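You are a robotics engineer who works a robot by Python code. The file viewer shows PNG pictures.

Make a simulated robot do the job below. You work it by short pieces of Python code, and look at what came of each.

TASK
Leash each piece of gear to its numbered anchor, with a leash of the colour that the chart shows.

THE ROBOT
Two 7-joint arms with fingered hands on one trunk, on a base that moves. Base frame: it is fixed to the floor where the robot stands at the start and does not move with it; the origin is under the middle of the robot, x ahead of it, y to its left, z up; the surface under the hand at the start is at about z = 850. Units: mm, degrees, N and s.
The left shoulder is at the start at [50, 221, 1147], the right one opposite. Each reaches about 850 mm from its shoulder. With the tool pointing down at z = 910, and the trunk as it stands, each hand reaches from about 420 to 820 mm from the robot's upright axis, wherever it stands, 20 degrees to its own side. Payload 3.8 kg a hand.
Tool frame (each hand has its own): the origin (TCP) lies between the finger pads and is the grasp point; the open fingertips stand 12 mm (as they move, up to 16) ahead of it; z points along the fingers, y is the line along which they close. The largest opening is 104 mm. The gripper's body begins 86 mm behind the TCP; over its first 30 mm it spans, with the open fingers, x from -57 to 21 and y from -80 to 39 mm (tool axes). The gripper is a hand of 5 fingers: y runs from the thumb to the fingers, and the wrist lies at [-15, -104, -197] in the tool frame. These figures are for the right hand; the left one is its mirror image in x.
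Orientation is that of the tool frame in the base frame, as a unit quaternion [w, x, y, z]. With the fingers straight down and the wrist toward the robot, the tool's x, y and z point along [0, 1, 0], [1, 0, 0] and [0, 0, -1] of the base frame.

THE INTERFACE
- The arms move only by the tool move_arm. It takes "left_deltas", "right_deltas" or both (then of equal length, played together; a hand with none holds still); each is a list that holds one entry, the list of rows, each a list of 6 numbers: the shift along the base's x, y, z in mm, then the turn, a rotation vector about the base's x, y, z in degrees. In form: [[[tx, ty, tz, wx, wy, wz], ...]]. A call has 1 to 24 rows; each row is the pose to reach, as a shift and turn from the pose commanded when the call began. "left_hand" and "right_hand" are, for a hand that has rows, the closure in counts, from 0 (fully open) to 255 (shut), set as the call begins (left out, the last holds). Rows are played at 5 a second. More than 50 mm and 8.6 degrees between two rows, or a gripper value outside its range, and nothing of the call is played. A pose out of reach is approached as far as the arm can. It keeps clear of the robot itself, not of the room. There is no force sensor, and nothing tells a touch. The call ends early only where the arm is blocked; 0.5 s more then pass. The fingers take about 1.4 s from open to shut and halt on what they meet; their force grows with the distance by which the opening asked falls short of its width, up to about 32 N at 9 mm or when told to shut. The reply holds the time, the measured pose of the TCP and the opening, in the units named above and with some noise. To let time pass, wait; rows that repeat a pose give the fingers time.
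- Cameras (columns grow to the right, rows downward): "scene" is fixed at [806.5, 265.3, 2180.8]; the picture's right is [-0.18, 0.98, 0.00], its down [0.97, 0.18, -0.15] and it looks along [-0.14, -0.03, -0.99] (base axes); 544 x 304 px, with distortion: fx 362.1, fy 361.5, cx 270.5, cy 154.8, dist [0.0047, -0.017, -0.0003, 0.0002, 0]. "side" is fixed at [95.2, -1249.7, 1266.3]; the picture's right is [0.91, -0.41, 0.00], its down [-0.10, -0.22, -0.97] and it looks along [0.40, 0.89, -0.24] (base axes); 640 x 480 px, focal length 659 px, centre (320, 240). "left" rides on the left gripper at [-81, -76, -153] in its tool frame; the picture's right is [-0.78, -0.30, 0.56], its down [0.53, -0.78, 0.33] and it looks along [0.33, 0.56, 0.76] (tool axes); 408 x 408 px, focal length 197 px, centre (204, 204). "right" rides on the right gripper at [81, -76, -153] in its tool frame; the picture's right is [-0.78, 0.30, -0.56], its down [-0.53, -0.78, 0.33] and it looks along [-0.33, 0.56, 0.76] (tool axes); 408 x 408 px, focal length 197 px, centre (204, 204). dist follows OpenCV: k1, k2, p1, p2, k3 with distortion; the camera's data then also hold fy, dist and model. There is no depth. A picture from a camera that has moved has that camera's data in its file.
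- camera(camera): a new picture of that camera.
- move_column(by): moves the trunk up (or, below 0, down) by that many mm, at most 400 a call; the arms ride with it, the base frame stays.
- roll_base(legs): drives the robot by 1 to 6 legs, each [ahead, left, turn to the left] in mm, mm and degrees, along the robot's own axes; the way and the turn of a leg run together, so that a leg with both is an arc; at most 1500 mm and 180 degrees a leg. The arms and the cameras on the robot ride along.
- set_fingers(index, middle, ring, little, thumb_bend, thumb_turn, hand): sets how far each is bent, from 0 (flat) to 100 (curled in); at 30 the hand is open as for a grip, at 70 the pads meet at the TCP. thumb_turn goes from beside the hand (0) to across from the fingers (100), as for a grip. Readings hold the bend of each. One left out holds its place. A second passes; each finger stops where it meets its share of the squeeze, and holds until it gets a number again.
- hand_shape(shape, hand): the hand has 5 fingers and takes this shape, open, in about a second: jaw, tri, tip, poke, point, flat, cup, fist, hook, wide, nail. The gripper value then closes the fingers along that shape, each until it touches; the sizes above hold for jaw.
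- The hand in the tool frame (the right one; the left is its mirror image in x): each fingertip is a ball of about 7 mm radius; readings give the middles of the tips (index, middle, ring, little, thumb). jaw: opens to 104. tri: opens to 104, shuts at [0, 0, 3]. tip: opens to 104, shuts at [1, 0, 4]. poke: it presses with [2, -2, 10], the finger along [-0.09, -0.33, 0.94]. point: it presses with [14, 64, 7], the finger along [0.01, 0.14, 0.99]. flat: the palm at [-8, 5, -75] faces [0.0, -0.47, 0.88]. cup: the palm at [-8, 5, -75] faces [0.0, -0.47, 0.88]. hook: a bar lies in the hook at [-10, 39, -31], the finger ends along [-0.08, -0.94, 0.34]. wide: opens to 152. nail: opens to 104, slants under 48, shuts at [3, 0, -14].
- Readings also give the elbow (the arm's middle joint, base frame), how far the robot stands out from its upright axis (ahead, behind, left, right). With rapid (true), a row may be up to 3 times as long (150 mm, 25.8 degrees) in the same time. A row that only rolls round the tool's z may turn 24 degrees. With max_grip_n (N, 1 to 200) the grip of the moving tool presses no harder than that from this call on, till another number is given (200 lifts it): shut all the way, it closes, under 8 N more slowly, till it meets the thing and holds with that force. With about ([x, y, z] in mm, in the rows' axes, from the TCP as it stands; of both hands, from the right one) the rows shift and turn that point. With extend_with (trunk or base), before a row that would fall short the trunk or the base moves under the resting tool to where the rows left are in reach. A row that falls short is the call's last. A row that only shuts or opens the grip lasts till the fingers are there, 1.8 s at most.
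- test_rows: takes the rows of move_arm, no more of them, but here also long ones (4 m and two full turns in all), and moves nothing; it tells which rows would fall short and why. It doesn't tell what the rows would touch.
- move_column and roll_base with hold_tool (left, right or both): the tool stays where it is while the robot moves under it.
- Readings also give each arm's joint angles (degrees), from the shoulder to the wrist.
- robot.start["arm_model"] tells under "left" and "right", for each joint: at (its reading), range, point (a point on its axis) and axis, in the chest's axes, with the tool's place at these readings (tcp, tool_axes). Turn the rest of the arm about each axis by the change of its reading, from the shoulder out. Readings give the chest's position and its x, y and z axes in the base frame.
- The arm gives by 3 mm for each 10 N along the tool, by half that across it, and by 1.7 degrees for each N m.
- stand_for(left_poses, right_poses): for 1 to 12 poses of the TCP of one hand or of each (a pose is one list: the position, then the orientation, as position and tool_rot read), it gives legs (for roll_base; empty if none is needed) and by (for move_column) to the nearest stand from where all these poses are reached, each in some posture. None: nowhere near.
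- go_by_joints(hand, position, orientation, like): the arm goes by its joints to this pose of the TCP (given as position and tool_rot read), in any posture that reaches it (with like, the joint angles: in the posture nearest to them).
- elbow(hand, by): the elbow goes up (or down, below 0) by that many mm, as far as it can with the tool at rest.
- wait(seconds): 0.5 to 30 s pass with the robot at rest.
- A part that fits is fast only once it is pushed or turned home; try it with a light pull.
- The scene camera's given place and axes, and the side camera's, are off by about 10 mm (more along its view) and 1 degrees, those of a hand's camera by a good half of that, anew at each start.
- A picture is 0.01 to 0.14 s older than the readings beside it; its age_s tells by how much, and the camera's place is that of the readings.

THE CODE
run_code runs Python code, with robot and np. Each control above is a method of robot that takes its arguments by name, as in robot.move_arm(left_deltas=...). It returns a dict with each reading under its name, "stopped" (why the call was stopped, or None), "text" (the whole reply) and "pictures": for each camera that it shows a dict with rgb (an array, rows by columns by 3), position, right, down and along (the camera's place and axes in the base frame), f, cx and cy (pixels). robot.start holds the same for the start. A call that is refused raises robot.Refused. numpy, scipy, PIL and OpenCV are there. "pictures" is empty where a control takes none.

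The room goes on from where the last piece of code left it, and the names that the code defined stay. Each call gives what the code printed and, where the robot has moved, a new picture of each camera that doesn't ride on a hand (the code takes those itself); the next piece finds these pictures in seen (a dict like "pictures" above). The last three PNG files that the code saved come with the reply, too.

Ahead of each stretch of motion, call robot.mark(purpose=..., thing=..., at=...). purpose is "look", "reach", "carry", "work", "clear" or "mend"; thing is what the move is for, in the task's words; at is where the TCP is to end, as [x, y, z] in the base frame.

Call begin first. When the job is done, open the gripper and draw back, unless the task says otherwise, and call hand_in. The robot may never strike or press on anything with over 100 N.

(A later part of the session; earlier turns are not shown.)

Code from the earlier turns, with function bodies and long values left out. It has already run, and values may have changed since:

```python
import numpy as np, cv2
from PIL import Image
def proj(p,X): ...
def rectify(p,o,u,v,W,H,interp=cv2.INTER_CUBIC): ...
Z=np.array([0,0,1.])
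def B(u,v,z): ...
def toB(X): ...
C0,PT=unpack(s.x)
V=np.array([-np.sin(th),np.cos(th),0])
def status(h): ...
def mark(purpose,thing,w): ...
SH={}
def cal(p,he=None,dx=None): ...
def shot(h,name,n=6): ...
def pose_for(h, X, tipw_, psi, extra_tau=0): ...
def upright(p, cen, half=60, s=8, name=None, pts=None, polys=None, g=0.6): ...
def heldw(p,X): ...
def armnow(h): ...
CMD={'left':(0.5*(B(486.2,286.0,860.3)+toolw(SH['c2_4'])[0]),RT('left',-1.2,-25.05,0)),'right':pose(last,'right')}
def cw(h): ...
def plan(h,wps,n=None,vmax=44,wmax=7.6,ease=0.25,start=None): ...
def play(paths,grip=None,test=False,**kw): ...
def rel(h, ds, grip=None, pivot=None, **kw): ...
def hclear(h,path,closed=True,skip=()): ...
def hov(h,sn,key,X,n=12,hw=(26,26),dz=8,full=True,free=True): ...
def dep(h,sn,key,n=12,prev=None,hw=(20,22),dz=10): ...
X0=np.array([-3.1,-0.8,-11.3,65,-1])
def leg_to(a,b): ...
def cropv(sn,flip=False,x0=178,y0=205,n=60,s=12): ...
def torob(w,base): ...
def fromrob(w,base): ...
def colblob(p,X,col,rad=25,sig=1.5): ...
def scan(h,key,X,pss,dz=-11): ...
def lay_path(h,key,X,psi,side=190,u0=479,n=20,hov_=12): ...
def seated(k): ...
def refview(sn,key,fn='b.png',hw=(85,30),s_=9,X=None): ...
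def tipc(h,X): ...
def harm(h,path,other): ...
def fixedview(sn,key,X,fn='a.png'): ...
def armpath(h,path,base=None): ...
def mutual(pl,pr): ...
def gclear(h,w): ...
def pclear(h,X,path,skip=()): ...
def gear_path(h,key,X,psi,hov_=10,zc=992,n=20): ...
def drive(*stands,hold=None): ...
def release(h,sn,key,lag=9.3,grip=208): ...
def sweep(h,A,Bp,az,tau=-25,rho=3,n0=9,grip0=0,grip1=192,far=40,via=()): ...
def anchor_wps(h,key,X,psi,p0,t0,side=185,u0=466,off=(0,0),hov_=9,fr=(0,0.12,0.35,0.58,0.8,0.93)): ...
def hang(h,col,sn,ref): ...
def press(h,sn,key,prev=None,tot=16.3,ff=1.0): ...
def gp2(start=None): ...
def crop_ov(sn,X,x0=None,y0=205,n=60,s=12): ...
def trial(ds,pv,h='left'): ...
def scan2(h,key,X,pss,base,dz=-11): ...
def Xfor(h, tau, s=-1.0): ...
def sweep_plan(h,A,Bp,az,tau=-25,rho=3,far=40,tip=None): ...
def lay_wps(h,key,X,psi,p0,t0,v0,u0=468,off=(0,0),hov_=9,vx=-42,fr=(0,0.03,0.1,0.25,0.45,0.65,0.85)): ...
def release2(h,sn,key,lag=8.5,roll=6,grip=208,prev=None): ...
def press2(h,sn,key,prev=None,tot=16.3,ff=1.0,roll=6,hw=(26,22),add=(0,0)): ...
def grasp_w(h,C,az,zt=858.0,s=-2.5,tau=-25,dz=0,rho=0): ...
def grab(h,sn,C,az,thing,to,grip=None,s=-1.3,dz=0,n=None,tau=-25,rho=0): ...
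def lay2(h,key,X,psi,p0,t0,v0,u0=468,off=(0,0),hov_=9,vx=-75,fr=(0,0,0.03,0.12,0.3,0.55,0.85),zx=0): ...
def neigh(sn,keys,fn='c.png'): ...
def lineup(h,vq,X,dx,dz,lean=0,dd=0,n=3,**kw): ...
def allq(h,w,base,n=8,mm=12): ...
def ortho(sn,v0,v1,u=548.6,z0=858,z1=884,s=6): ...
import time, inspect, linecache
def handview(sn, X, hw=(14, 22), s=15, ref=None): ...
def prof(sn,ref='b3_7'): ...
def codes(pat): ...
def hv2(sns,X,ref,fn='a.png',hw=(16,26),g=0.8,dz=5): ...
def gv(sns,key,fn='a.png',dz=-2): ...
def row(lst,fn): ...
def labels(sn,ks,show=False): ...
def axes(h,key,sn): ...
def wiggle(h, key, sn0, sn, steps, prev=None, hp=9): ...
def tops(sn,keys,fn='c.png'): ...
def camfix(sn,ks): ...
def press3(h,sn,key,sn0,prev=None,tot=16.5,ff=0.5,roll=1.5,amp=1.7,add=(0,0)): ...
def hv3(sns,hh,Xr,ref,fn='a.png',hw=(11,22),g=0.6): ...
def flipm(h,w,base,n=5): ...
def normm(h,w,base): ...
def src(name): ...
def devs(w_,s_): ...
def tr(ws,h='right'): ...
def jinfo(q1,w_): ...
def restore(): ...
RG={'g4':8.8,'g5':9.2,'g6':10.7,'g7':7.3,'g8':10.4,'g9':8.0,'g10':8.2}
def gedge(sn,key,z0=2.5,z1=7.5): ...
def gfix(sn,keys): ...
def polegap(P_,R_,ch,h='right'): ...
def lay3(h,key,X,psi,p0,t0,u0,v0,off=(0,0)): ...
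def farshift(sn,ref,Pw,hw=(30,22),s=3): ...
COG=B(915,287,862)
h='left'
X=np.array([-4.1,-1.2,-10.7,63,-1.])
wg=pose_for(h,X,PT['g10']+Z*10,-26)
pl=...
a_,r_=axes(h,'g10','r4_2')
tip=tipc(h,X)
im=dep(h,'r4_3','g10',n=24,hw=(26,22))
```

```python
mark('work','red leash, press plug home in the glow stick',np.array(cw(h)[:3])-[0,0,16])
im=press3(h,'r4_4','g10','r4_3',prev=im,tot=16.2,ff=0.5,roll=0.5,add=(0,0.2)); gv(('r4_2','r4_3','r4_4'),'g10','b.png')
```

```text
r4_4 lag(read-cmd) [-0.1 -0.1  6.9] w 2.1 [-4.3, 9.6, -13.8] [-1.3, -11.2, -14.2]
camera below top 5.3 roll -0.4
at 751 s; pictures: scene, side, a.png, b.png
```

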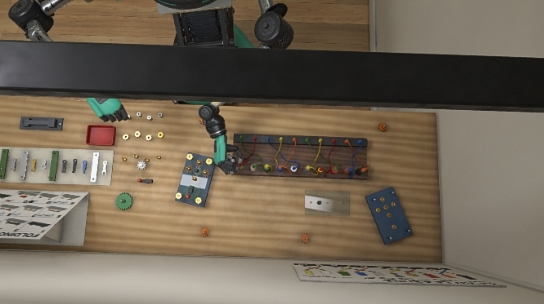

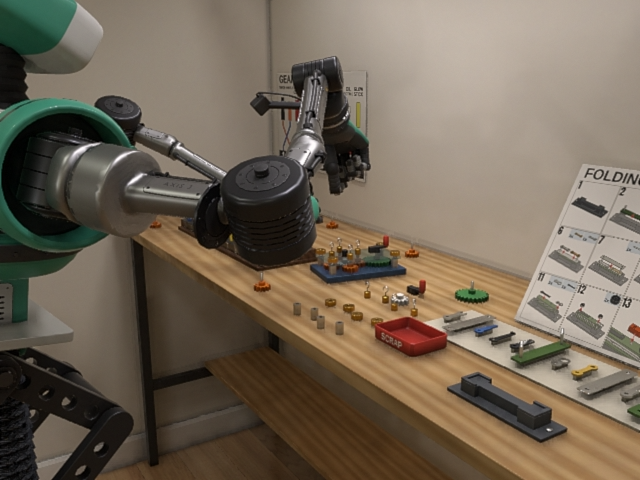

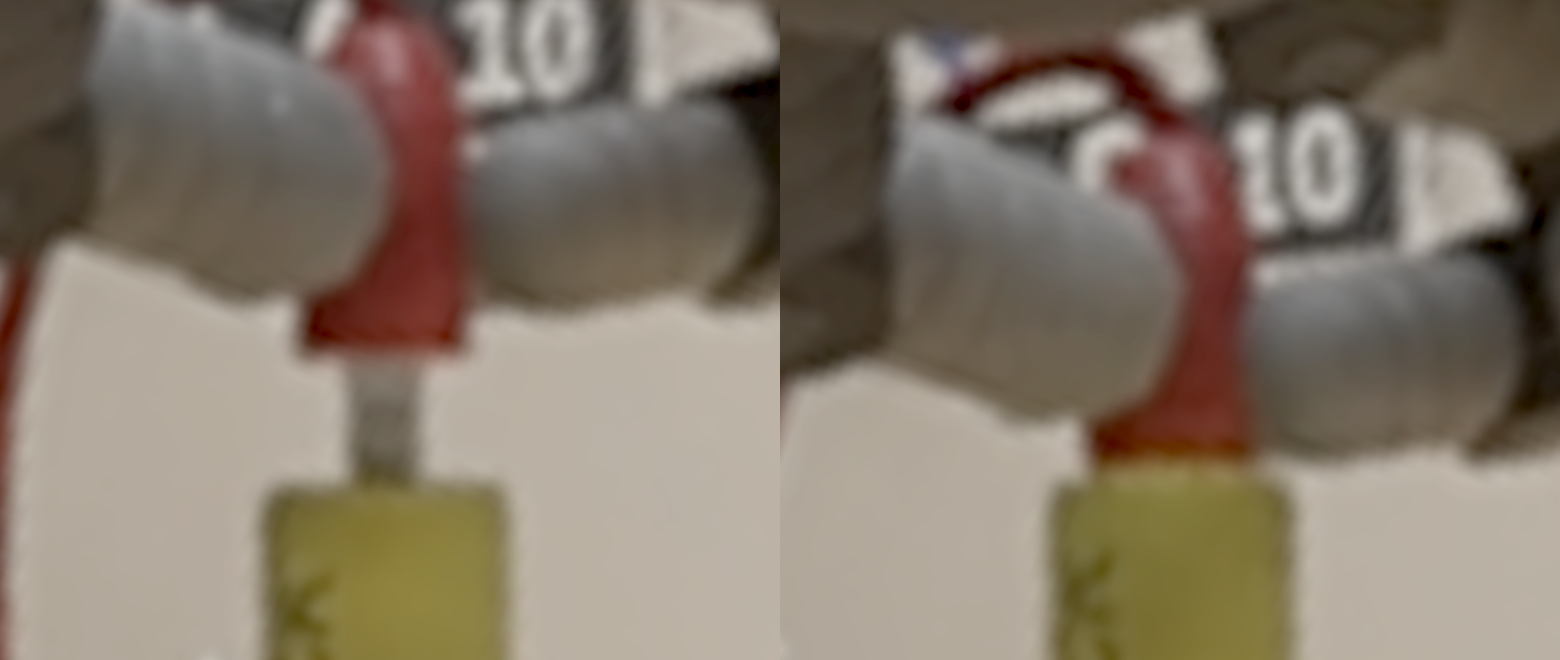

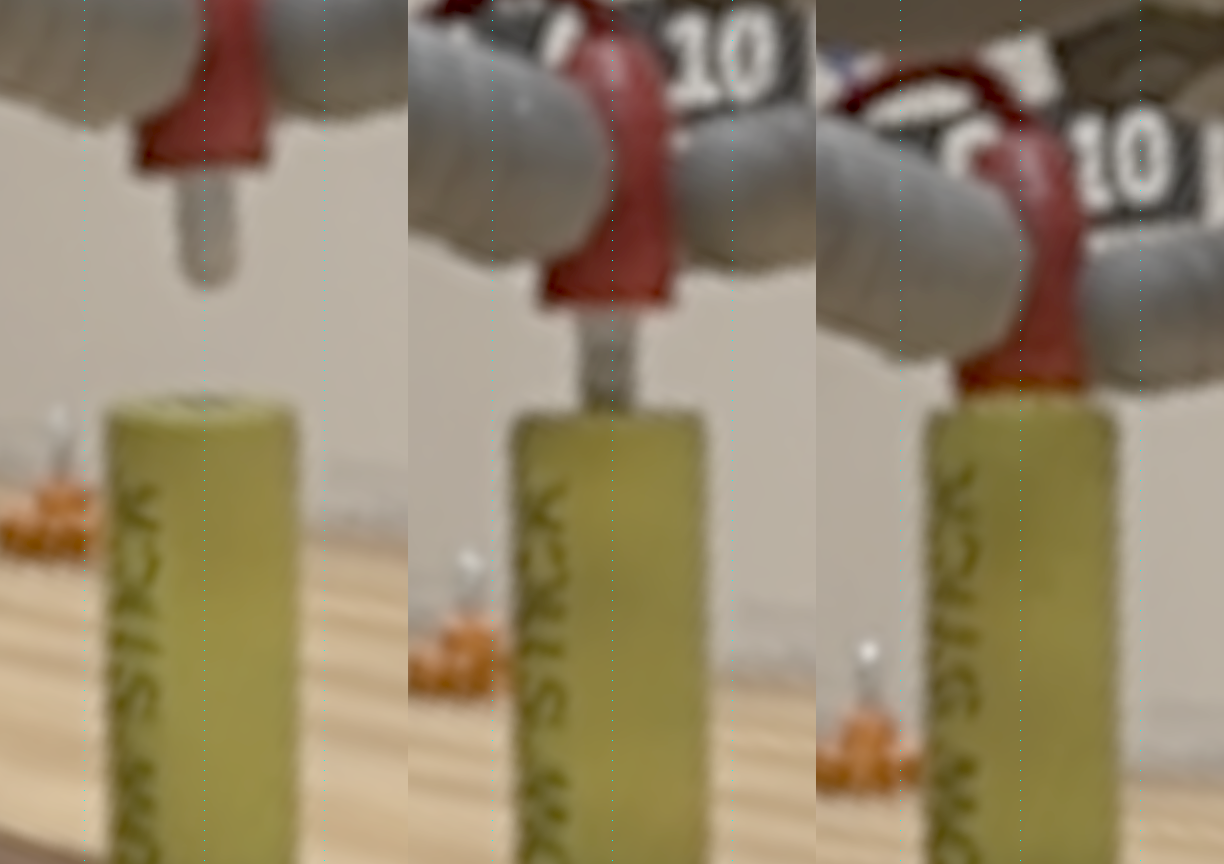

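```python
mark('clear','red leash plug in the glow stick',np.array(cw(h)[:3])+[0,0,8])
im=release2(h,'r4_5','g10',lag=7.9,roll=0.5,grip=208,prev=im); shot(h,'r4_5',40)
r1=row([('r4_5',k) for k in('g5','g6','g7','g8','g9','g10')],None); Image.fromarray(r1).save('b.png')
r2=row([('r4_5','g1'),('r4_5','g3'),('r4_5','g4'),('y4_6','g1'),('y4_6','g3'),('y4_6','g4')],None); Image.fromarray(r2).save('c.png')
```

```text
r4_5 lag(read-cmd) [-1.5  0.3  0.2] w 20.0 [-2.9, 16.6, -13.6] [-2.5, -18.2, -15.1]
at 753 s; pictures: scene, side, a.png, b.png, c.png
```

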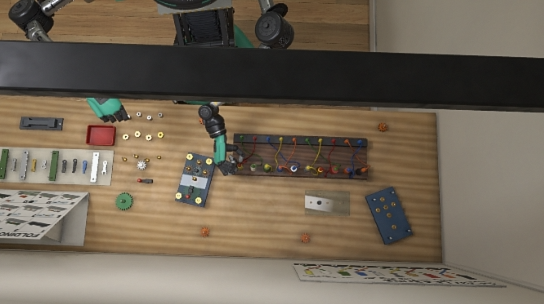

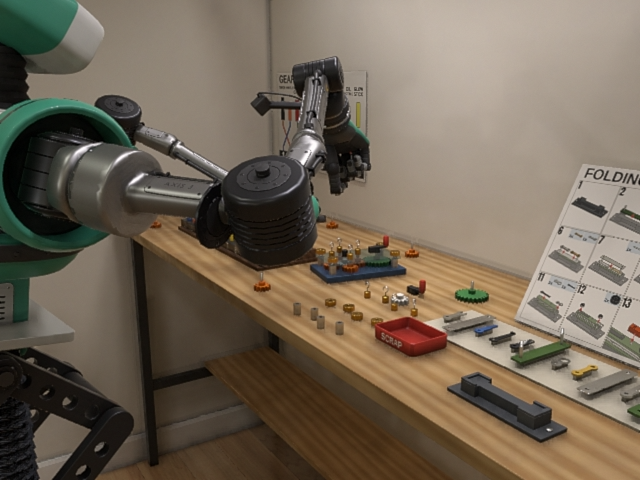

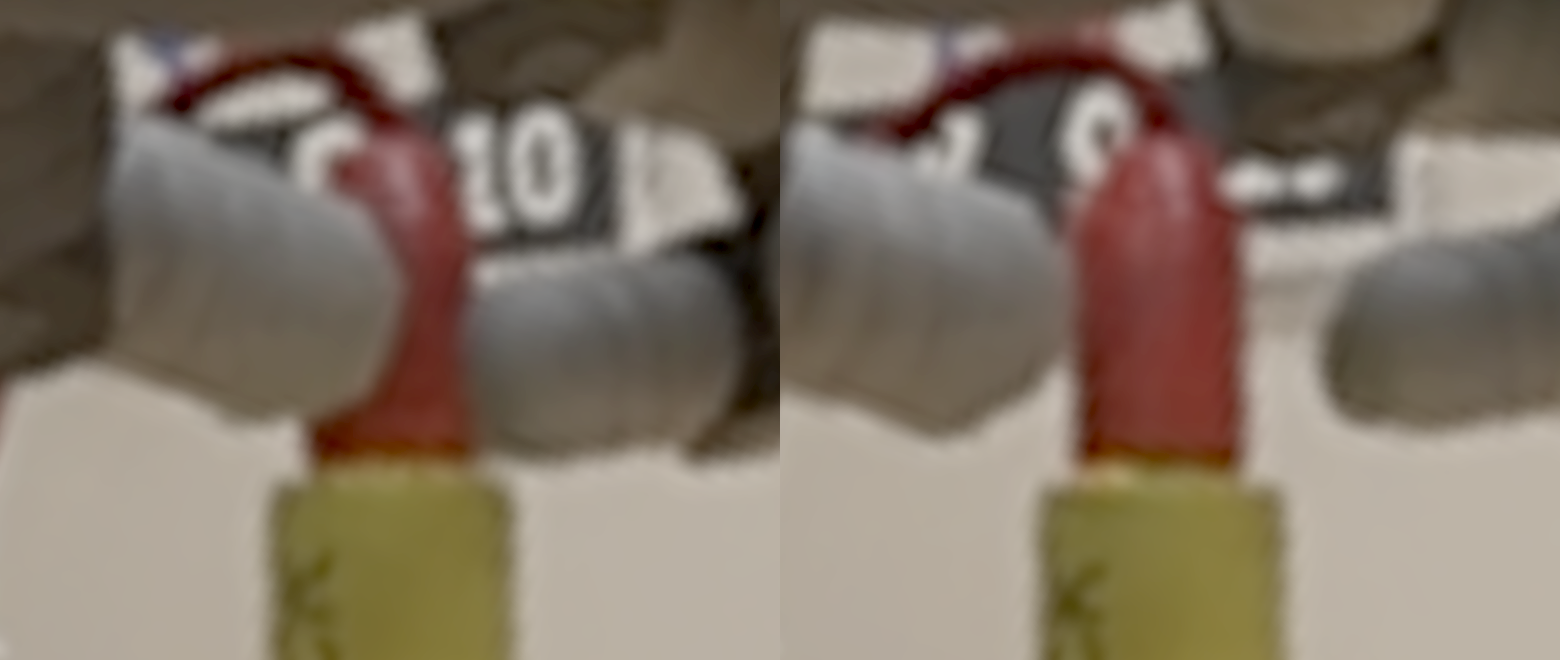

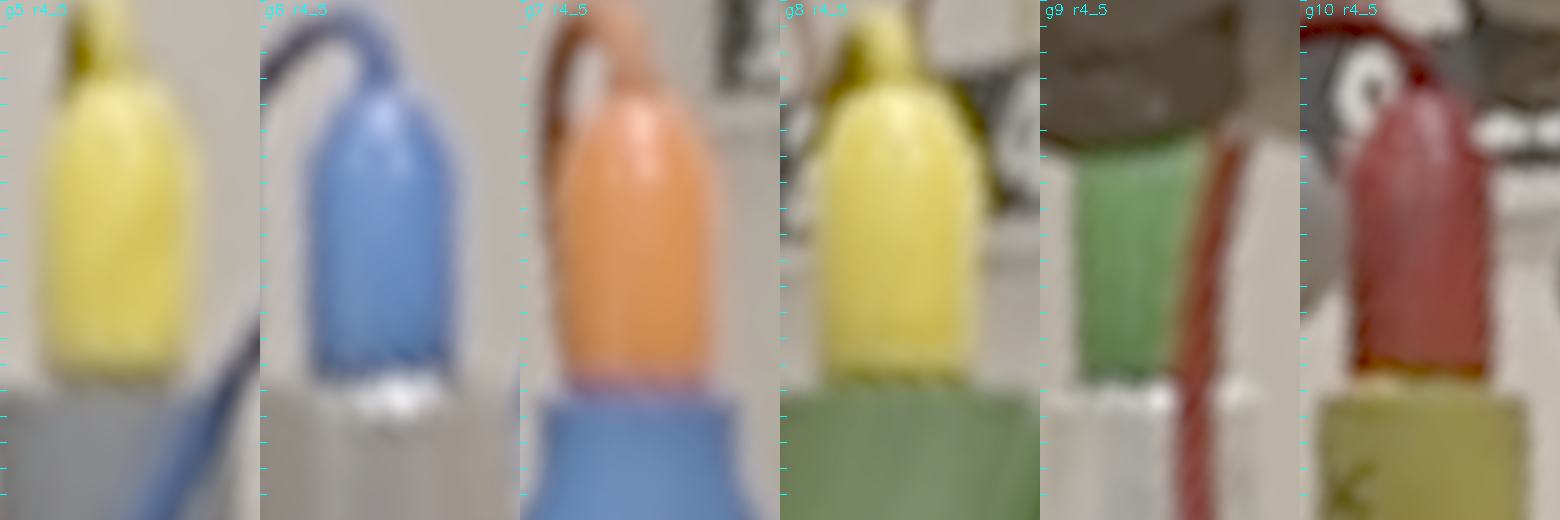

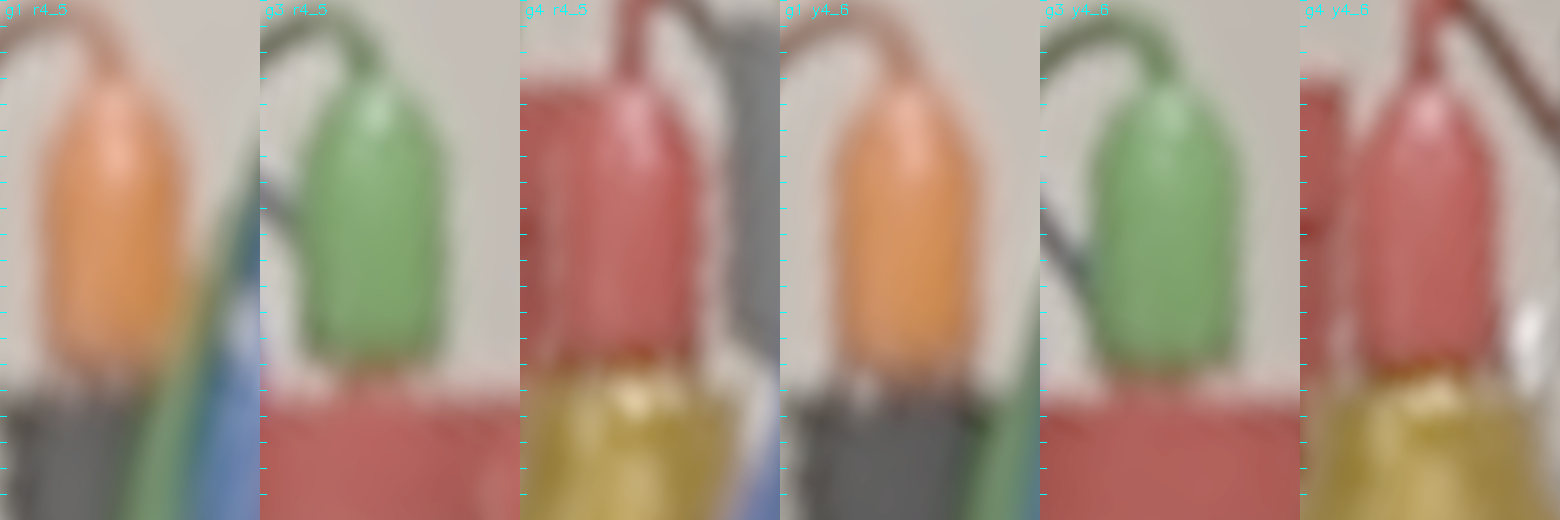

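```python
def lumrow(lst,s=12,hw=(13,19)):
    ims=[]
    for sn,key in lst:
        q=cal(SH[sn]); i_=upright(q,PT[key]+Z*11,hw,s,None,None,None,g=1.0)[0].astype(float); y=i_@[0.3,0.59,0.11]; lo,hi=np.percentile(y,[1,99]); y=((y-lo)/(hi-lo)*255).clip(0,255).astype(np.uint8); i_=np.dstack([y]*3).copy()
        d=toB(q['position']-PT[key]); cv2.putText(i_,'%s %s D%d z%d'%(key,sn,np.hypot(*d[:2]),d[2]),(4,14),0,0.5,(0,255,255),1)
        for yy in range(0,i_.shape[0],24): cv2.line(i_,(0,yy),(6,yy),(0,255,255),1)
        ims.append(i_)
    return np.hstack(ims)
print([k for k in SH if k[:2] in('b2','b1','c2','g1')])
Image.fromarray(lumrow([('g2_13','g3'),('r2_2','g3'),('r2_7','g3'),('y2_2','g3'),('y2_5','g3')])).save('a.png')
Image.fromarray(lumrow([('y2_5','g5'),('b4_2','g5'),('b4_3','g5'),('o2_2','g5'),('o2_6','g5')])).save('b.png')
Image.fromarray(lumrow([('o2_6','g7'),('y4_2','g7'),('g4_2','g7'),('r4_2','g8'),('r4_2','g9')])).save('c.png')
```

```text
['c2_0l', 'c2_0r', 'c2_1l', 'c2_1r', 'c2_2', 'c2_3', 'c2_4', 'c2_5', 'c2_6', 'c2_7', 'c2_8', 'c2_9', 'c2_10', 'c2_11', 'c2_12', 'c2_13', 'c2_14', 'c2_15', 'c2_16', 'b1_0', 'b1_1', 'b1_2', 'b1_3_at', 'b1_3', 'b1_4', 'b1_4l', 'b1_5', 'b1_5l', 'b1_6', 'b1_7', 'b1_8', 'b1_9', 'b1_10', 'b1_11', 'b1_12_at', 'b1_12', 'b1_13', 'b1_14', 'b1_15', 'b1_16', 'b1_17', 'b1_18', 'b2_0', 'b2_1_at', 'b2_1', 'b2_2', 'b2_3', 'b2_4', 'b2_5', 'b2_6', 'b2_7', 'b2_8', 'b2_9', 'g1_0', 'g1_1_at', 'g1_1', 'g1_2', 'g1_3', 'g1_4', 'g1_5', 'g1_6']
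at 753 s; pictures: a.png, b.png, c.png
```

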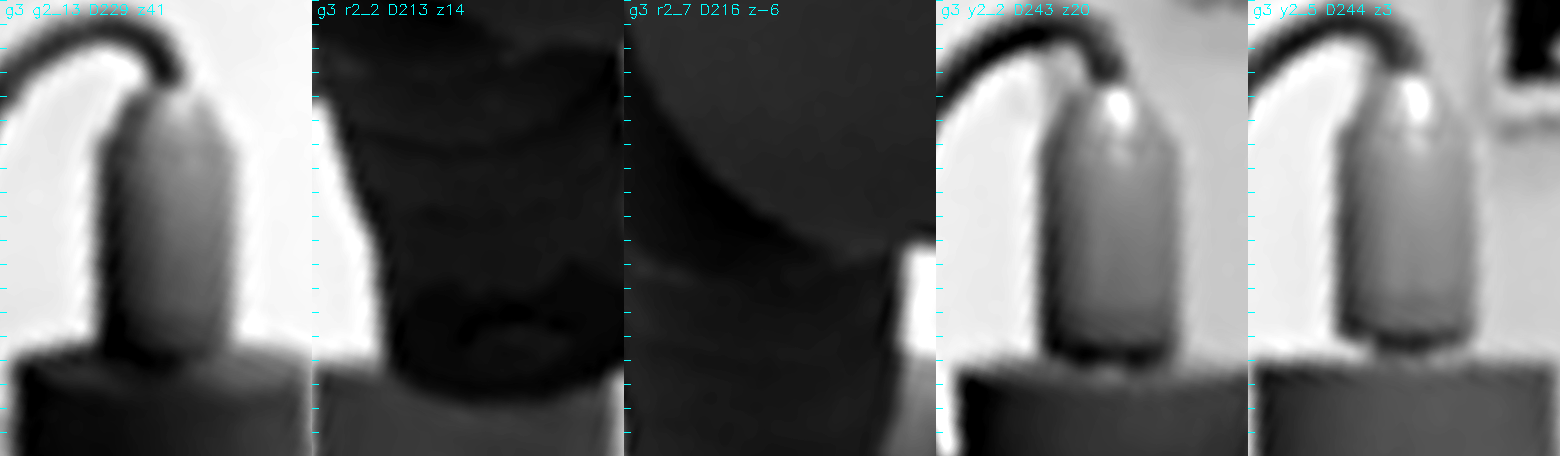

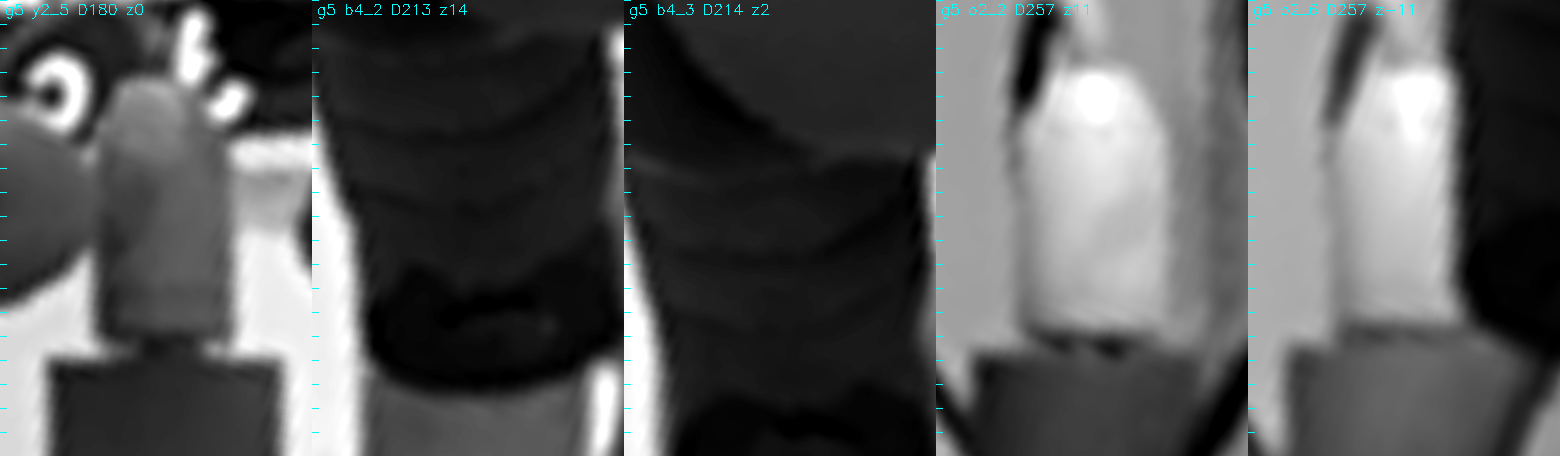

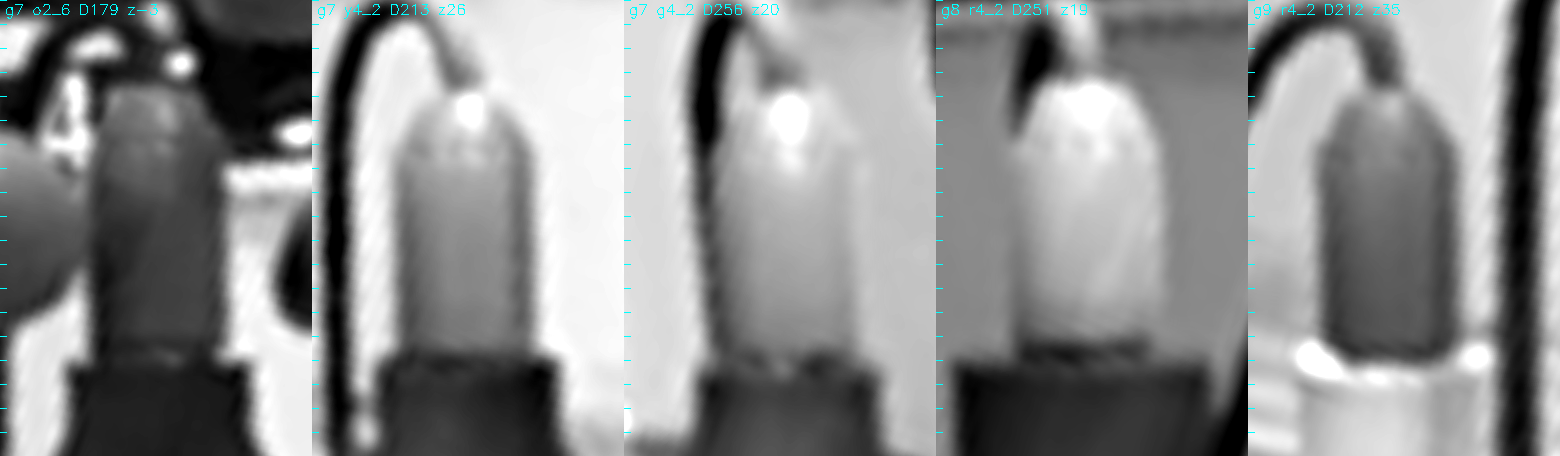

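```python
names=[k for k in SH if isinstance(SH[k],dict) and 'rgb' in SH[k] and 'position' in SH[k] and k!='tmp']
first={'g1':'c2_16','g2':'b2_9','g3':'g2_13','g4':'r2_7','g5':'y2_5','g6':'b4_19','g7':'o2_6','g8':'y4_6','g9':'g4_7','g10':'r4_5'}
cand={}
for key,f0 in first.items():
    L=[]
    for sn in names[names.index(f0):]:
        q=cal(SH[sn]); d=toB(q['position']-PT[key]); D=np.hypot(*d[:2]); uv=proj(q,PT[key])
        if abs(d[2])<9 and D<345 and 10<uv[0]<398 and 10<uv[1]<398: L.append((sn,round(D),round(d[2])))
    cand[key]=L; print(key,L)
def gapview(sn,key,s=20):
    q=cal(SH[sn]); i_=upright(q,PT[key]+Z*1,(7.5,4),s,None,None,None,g=1.0)[0].astype(float); y=i_@[0.3,0.59,0.11]; y=(y/200*255).clip(0,255).astype(np.uint8); i_=np.dstack([y]*3).copy()
    d=toB(q['position']-PT[key]); cv2.putText(i_,'%s %s D%d z%d'%(key,sn,np.hypot(*d[:2]),d[2]),(4,14),0,0.5,(0,255,255),1); return i_
rows_=[]
for key in first:
    L=sorted(cand[key],key=lambda t:t[1]+12*abs(t[2]))[:5]; r_=[gapview(t[0],key) for t in L]; r_+=[np.zeros((160,300,3),np.uint8)]*(5-len(r_)); rows_.append(np.hstack(r_))
Image.fromarray(np.vstack(rows_[:5])).save('a.png'); Image.fromarray(np.vstack(rows_[5:])).save('b.png')
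```

```text
g1 [('c2_16', 179, -1), ('b2_3', 216, -2), ('r2_2', 293, 9), ('r2_3', 294, -2), ('r2_4', 294, -2), ('y1_10', 337, 5), ('y2_3', 325, 3), ('y2_5', 325, -2)]
g2 [('g2_2', 195, -6), ('r2_5', 254, 0), ('r2_6', 253, 4), ('r2_7', 255, 7)]
g3 [('r2_3', 214, 4), ('r2_4', 214, 4), ('r2_7', 216, -6), ('y2_4', 244, -4), ('y2_5', 244, 3), ('b4_3', 296, 6), ('b4_4', 294, -4), ('b4_5', 296, -1), ('b4_6a', 297, -2), ('b4_6', 297, -1), ('b4_7', 296, -2), ('b4_8', 294, -4), ('b4_9', 296, 0), ('b4_10', 296, -1), ('b4_12', 295, 7), ('b4_17', 314, 5), ('b4_18', 314, 0), ('b4_19', 314, 0), ('o2_6', 345, -7)]
g4 []
g5 [('y2_5', 180, -1), ('b4_3', 215, 3), ('b4_4', 213, -8), ('b4_5', 215, -5), ('b4_6a', 216, -6), ('b4_6', 216, -5), ('b4_7', 215, -5), ('b4_8', 213, -8), ('b4_9', 215, -4), ('b4_10', 215, -5), ('b4_12', 214, 3), ('b4_13', 222, 7), ('b4_14', 223, 6), ('b4_15', 222, 9), ('b4_16', 222, 5), ('b4_17', 223, 1), ('b4_18', 224, -4), ('b4_19', 223, -4), ('o2_3', 259, 1), ('y4_4', 298, 7), ('y4_5', 297, -3), ('y4_6', 299, -1)]
g6 [('o2_4', 217, 9), ('o2_5', 217, 7)]
g7 [('o2_6', 180, -4), ('y4_5', 216, 4), ('y4_6', 218, 7), ('g4_6', 259, -4), ('g4_7', 260, 0), ('r4_4', 292, 0), ('r4_5', 294, 3)]
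g8 [('y4_6', 183, -3), ('g4_3', 218, 0), ('g4_3b', 218, 0), ('g4_4', 218, 1), ('g4_5', 219, 0), ('r4_3', 253, 3), ('r4_5', 253, -7)]
g9 [('g4_7', 182, 6), ('r4_4', 213, 7)]
g10 [('r4_5', 182, -3)]
at 753 s; pictures: a.png, b.png
```

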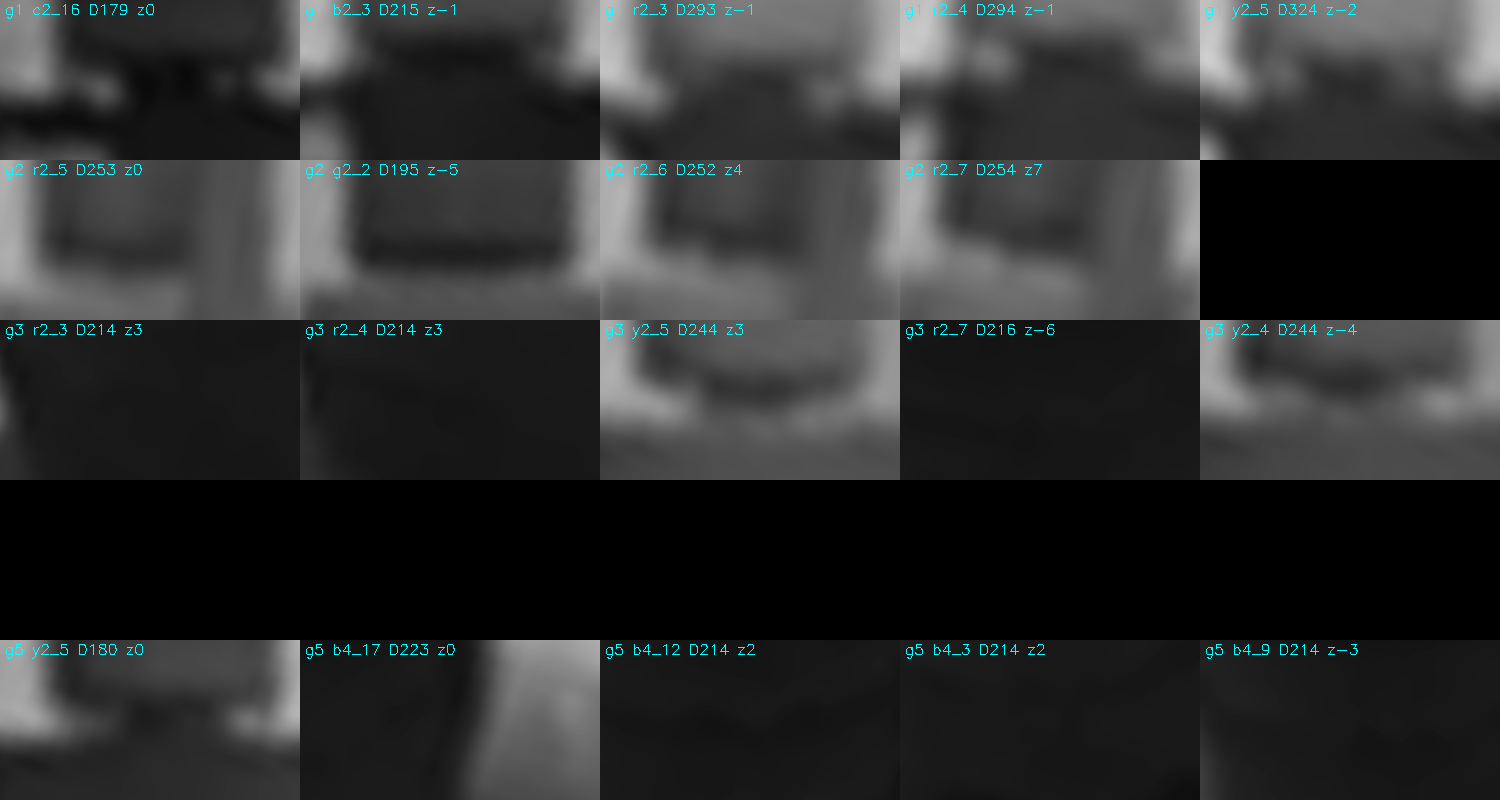

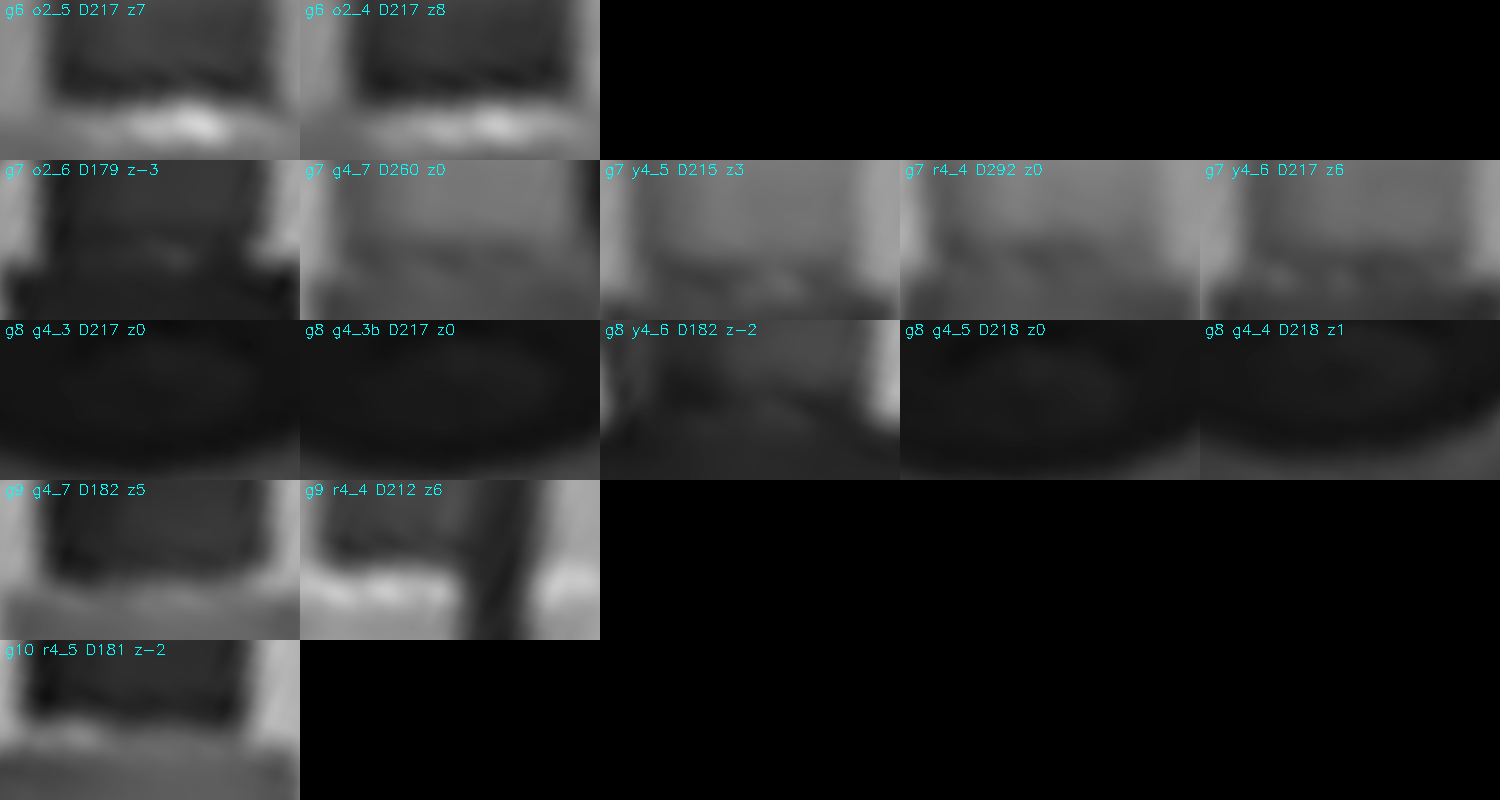

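```python
firstA={'a1':'b1_18','a2':'c2_0l','a3':'r1_10','a4':'y1_8','a5':'g1_6','a6':'o1_12','a7':'y3_9','a8':'b3_14','a9':'r3_8','a10':'g3_7'}
print([k for k in names if k[:2] in('y1','r1','c1','g1')])
rows_=[]
for key,f0 in firstA.items():
    L=[]
    for sn in names[names.index(f0):] if f0 in names else []:
        q=cal(SH[sn]); d=toB(q['position']-PT[key]); D=np.hypot(*d[:2]); uv=proj(q,PT[key])
        if -9<d[2]<12 and D<400 and 10<uv[0]<398 and 10<uv[1]<398: L.append((sn,round(D),round(d[2])))
    L=sorted(L,key=lambda t:t[1]+14*abs(t[2]-1))[:5]; r_=[gapview(t[0],key) for t in L]; r_+=[np.zeros((160,300,3),np.uint8)]*(5-len(r_)); rows_.append(np.hstack(r_))
Image.fromarray((np.vstack(rows_[:5])*1.4).clip(0,255).astype(np.uint8)).save('a.png'); Image.fromarray((np.vstack(rows_[5:])*1.4).clip(0,255).astype(np.uint8)).save('b.png')
```

```text
['r1', 'g1_0', 'g1_1', 'g1_2', 'g1_3', 'g1_4', 'g1_5', 'g1_6', 'r1_0', 'r1_1', 'r1_2', 'r1_3', 'r1_4', 'r1_5', 'r1_6', 'r1_7', 'r1_7l', 'r1_8', 'r1_9', 'r1_10', 'y1_0', 'y1_1', 'y1_2', 'y1_3', 'y1_4', 'y1_5', 'y1_6', 'y1_7', 'y1_8', 'y1_9', 'y1_10']
at 753 s; pictures: a.png, b.png
```

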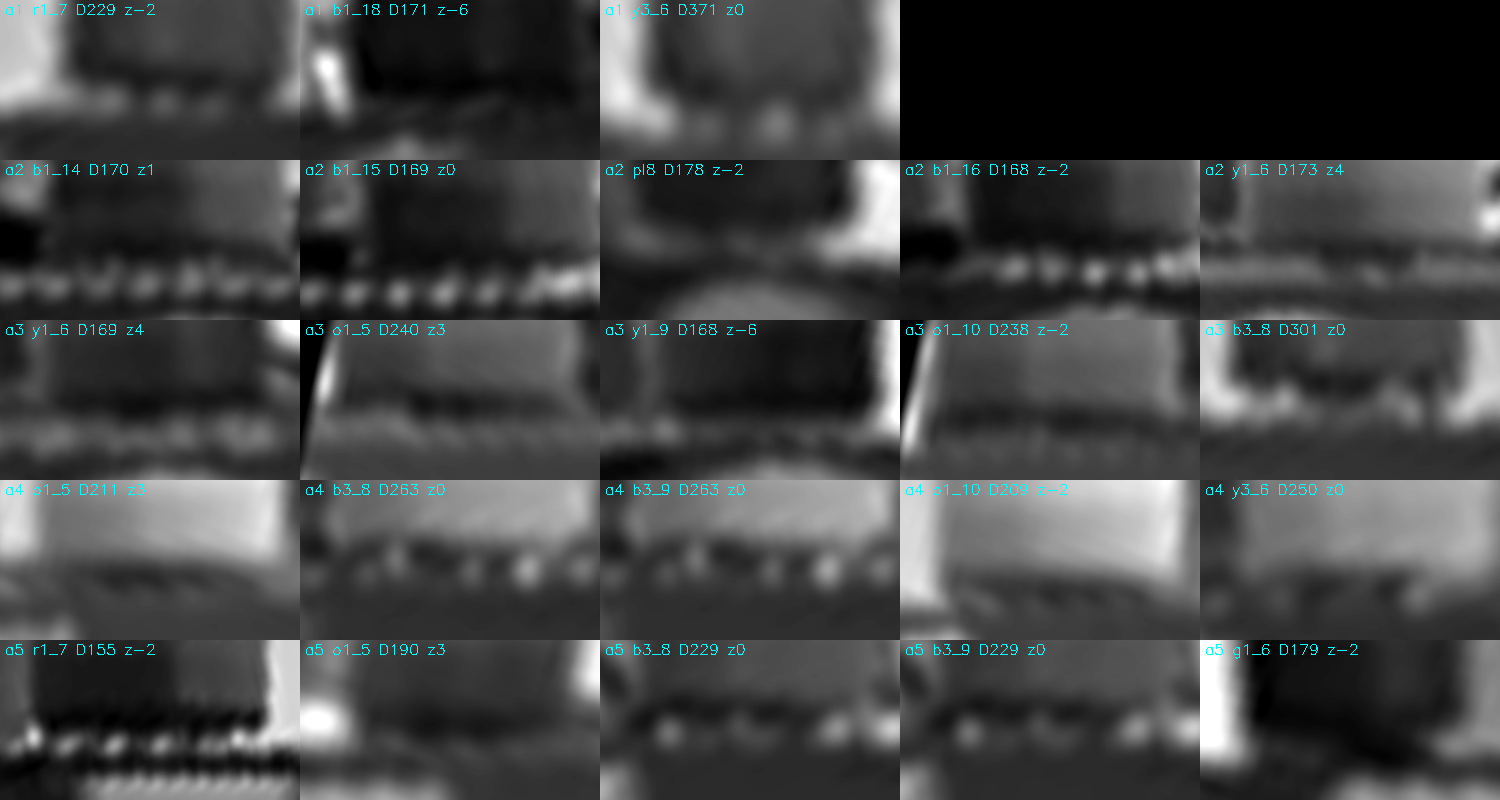

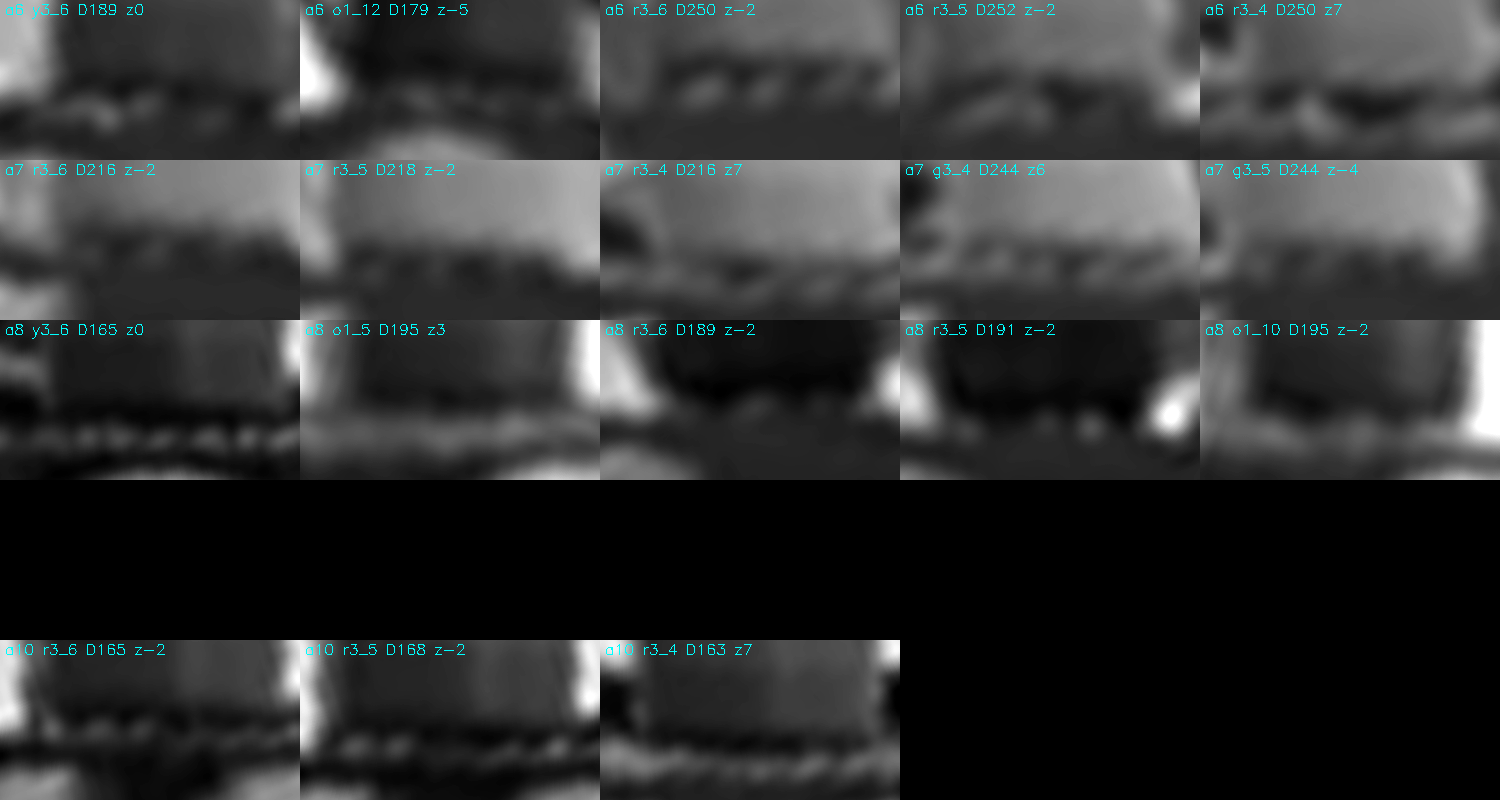

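```python
def anchor_h(sn,key):
    q=cal(SH[sn]); c=PT[key]; a=(c-q['position'])*[1,1,0]; D=np.linalg.norm(a); a/=D; r=np.cross(a,Z); s=10
    dz=q['position'][2]-c[2]
    im=rectify(q,c-a*4.5-r*3.5+Z*9,r/s,-Z/s,7*s,12*s).astype(float); pr=im.mean(1); z=9-np.arange(len(pr))/s
    chv=pr-pr.mean(1,keepdims=True); ref=chv[(z>4.5)&(z<7)].mean(0); bg=chv[z<-2].mean(0); dv=ref-bg
    if np.linalg.norm(dv)<18: return None
    f=((chv-bg)@dv)/(dv@dv); m_=(z<4.5)&(z>-2); zb=4.5-f[m_].sum()/s
    k=int(key[1:]); v=toB(c)[1]; g=rectify(q,B(548.6,v+12,881),-V/8,-Z/8,192,176).astype(float).min(2); lo,hi=np.percentile(g,25),np.percentile(g,97); w=((g-lo)/(hi-lo)-0.3).clip(0,0.5); w[:10]=0
    rowm=w.max(1); zz=881-np.arange(176)/8; top=zz[np.argmax(rowm>0.25)]; bot=zz[175-np.argmax(rowm[::-1]>0.25)]
    return zb+c[2]-(top+bot)/2, top-bot, D, dz
res={}
for key,f0 in firstA.items():
    L=[]
    for sn in names[names.index(f0):]:
        q=cal(SH[sn]); d=toB(q['position']-PT[key]); D=np.hypot(*d[:2]); uv=proj(q,PT[key]); uv2=proj(q,PT[key]-Z*22)
        if -8<d[2]<25 and D<330 and d[0]<-120 and 12<min(*uv,*uv2) and max(*uv,*uv2)<396:
            o=anchor_h(sn,key)
            if o is not None and 13<o[1]<21: L.append((sn,)+tuple(round(float(x),1) for x in o))
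    res[key]=L; print(key,'median',np.round(np.median([t[1] for t in L]),2) if L else None,[(t[0],t[1],t[2]) for t in L][:12])
```

```text
a1 median 10.45 [('b1_18', 10.3, 17.8), ('r1_7', 10.6, 16.9)]
a2 median 11.3 [('pl1', 12.5, 20.6), ('pl2', 10.1, 17.6), ('pl3', 10.7, 17.6), ('c2_1l', 10.7, 17.6), ('b1_5', 12.0, 16.2), ('b1_6', 10.5, 16.4), ('b1_13', 14.1, 20.6), ('b1_14', 12.7, 20.6), ('b1_15', 10.9, 18.0), ('b1_16', 13.3, 20.6), ('b1_18', 12.5, 20.6), ('r1_7', 11.3, 16.0)]
a3 median 11.3 [('y1_5', 11.9, 16.0), ('y1_6', 10.8, 15.9), ('y1_9', 11.3, 17.4), ('b3_7', 11.3, 16.2), ('b3_8', 11.3, 15.8), ('b3_9', 11.3, 15.8), ('b3_10', 10.4, 17.6), ('b3_11', 10.5, 17.8), ('b3_12', 10.4, 17.5), ('o1_4', 13.2, 20.0), ('o1_5', 12.8, 20.6), ('o1_9', 12.0, 20.6)]
a4 median 12.0 [('y1_9', 12.5, 20.6), ('b3_4', 12.5, 18.6), ('b3_5', 9.1, 15.2), ('b3_8', 12.9, 19.0), ('b3_9', 13.0, 19.1), ('b3_10', 9.1, 15.1), ('b3_11', 9.1, 15.1), ('b3_12', 9.1, 15.1), ('o1_4', 10.8, 15.6), ('o1_5', 10.1, 13.2), ('o1_8', 12.5, 20.6), ('o1_9', 10.9, 18.1)]
a5 median 10.8 [('r1_7', 11.2, 20.6), ('b3_4', 10.7, 16.0), ('b3_5', 10.4, 17.9), ('b3_7', 10.8, 16.1), ('b3_8', 12.6, 19.8), ('b3_9', 12.6, 19.8), ('b3_10', 10.5, 18.0), ('b3_11', 10.5, 18.0), ('b3_12', 11.8, 20.6), ('o1_5', 11.3, 16.0), ('o1_9', 10.9, 17.8), ('o1_10', 10.8, 17.6)]
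a6 median 11.5 [('y3_6', 10.8, 17.4), ('g3_4', 11.5, 15.8), ('g3_5', 11.5, 15.8), ('r3_4', 10.6, 17.4), ('r3_5', 11.6, 15.8), ('r3_6', 13.1, 18.9)]
a7 median 9.7 [('g3_5', 12.7, 19.2), ('r3_4', 8.9, 14.4), ('r3_5', 9.7, 13.2)]
a8 median 11.8 [('o1_4', 12.6, 20.5), ('o1_5', 12.7, 19.8), ('o1_8', 12.1, 20.6), ('o1_9', 12.2, 20.6), ('o1_10', 10.5, 17.5), ('o1_11', 10.5, 17.2), ('o1_12', 12.4, 20.5), ('y3_6', 11.5, 20.6), ('g3_4', 11.3, 15.9), ('g3_5', 10.6, 17.2)]
a9 median None []
a10 median 12.0 [('r3_4', 12.0, 20.0)]
at 753 s; pictures: none, as the robot has not moved
```

```python
def gflux(sn,key,x0=3.0,x1=4.6):
    q=cal(SH[sn]); c=PT[key]; a=(c-q['position'])*[1,1,0]; D=np.linalg.norm(a); a/=D; r=np.cross(a,Z); s=10
    im=rectify(q,c-r*12+Z*12,r/s,-Z/s,24*s,18*s).astype(float); Y=im@[0.3,0.59,0.11]; x=np.arange(24*s)/s-12; z=12-np.arange(18*s)/s
    pr=im[(z>5)&(z<10)].mean(0); cv_=np.linalg.norm((pr-pr.mean(1,keepdims=True))-np.median((pr-pr.mean(1,keepdims=True))[abs(x)>8.5],0),axis=1); w=(cv_>0.5*np.median(cv_[abs(x)<3]))&(abs(x)<8); xc=x[w].mean(); out=[]
    for sg in(-1,1):
        xx=(x-xc)*sg; ci=(xx>x0)&(xx<x1); co=(xx>6.6)&(xx<7.2) if RG.get(key,9)<8.5 else (xx>7.2)&(xx<8.4)
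        po=Y[:,co].mean(1); bg=po[(z>3.5)&(z<6)].mean(); go=po[(z<-3)].mean()
        if bg<120 or bg-go<30: out.append(None); continue
        m_=(z<4)&(z>-3.5); zt=4-((po[m_]-go)/(bg-go)).sum()/s
        pi=Y[:,ci].mean(1); pl_=pi[(z>zt+3.2)&(z<zt+4.5)].mean(); gi=pi[(z<zt-2.2)&(z>zt-3.5)].mean(); m_=(z<zt+3.5)&(z>zt-2.5)
        tot=pi[m_].sum()/s; g_=(tot-pl_*3.5-gi*2.5)/(bg-pl_); out.append(round(float(g_),2))
    return out
RG.update({'g1':8,'g2':8,'g3':14})
for key,L in{'g1':['c2_16','b2_3','r2_3','r2_4','y2_3','y2_5'],'g3':['y2_4','y2_5','b4_4','b4_5','b4_7','b4_9','b4_18','b4_19'],'g5':['y2_5','o2_3','y4_5','y4_6'],'g7':['o2_6','y4_5','g4_7','r4_4','r4_5'],'g8':['y4_6','r4_3'],'g10':['r4_5'],'g9':['g4_7'],'g2':['r2_5','r2_6']}.items():
    print(key,[(sn,gflux(sn,key)) for sn in L])
RG['a3']=14; print('a3',[(sn,gflux(sn,'a3')) for sn in('b3_8','b3_9')]); RG['a1']=14; print('a1',[(sn,gflux(sn,'a1')) for sn in('r1_7','y3_6')]); RG['a10']=14; print('a10',[(sn,gflux(sn,'a10')) for sn in('r3_5','r3_6')])
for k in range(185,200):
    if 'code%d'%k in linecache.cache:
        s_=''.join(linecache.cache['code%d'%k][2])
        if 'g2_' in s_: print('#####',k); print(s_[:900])
```

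```text
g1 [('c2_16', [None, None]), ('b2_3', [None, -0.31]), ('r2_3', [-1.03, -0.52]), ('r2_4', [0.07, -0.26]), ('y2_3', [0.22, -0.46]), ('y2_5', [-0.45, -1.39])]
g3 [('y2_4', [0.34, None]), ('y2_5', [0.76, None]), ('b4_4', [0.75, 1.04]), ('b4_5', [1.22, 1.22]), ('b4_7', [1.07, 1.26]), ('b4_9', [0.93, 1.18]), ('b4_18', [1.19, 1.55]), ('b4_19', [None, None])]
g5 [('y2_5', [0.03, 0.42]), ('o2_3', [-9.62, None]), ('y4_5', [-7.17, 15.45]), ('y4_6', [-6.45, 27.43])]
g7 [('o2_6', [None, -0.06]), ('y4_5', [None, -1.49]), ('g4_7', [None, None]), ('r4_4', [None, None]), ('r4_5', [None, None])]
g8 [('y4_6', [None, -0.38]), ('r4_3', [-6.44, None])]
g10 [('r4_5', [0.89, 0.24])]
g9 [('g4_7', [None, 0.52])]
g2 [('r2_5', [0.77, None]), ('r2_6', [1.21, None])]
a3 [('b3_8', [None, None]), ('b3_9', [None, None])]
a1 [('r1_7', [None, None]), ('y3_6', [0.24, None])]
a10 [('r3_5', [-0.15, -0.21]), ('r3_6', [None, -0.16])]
at 753 s; pictures: none, as the robot has not moved
```

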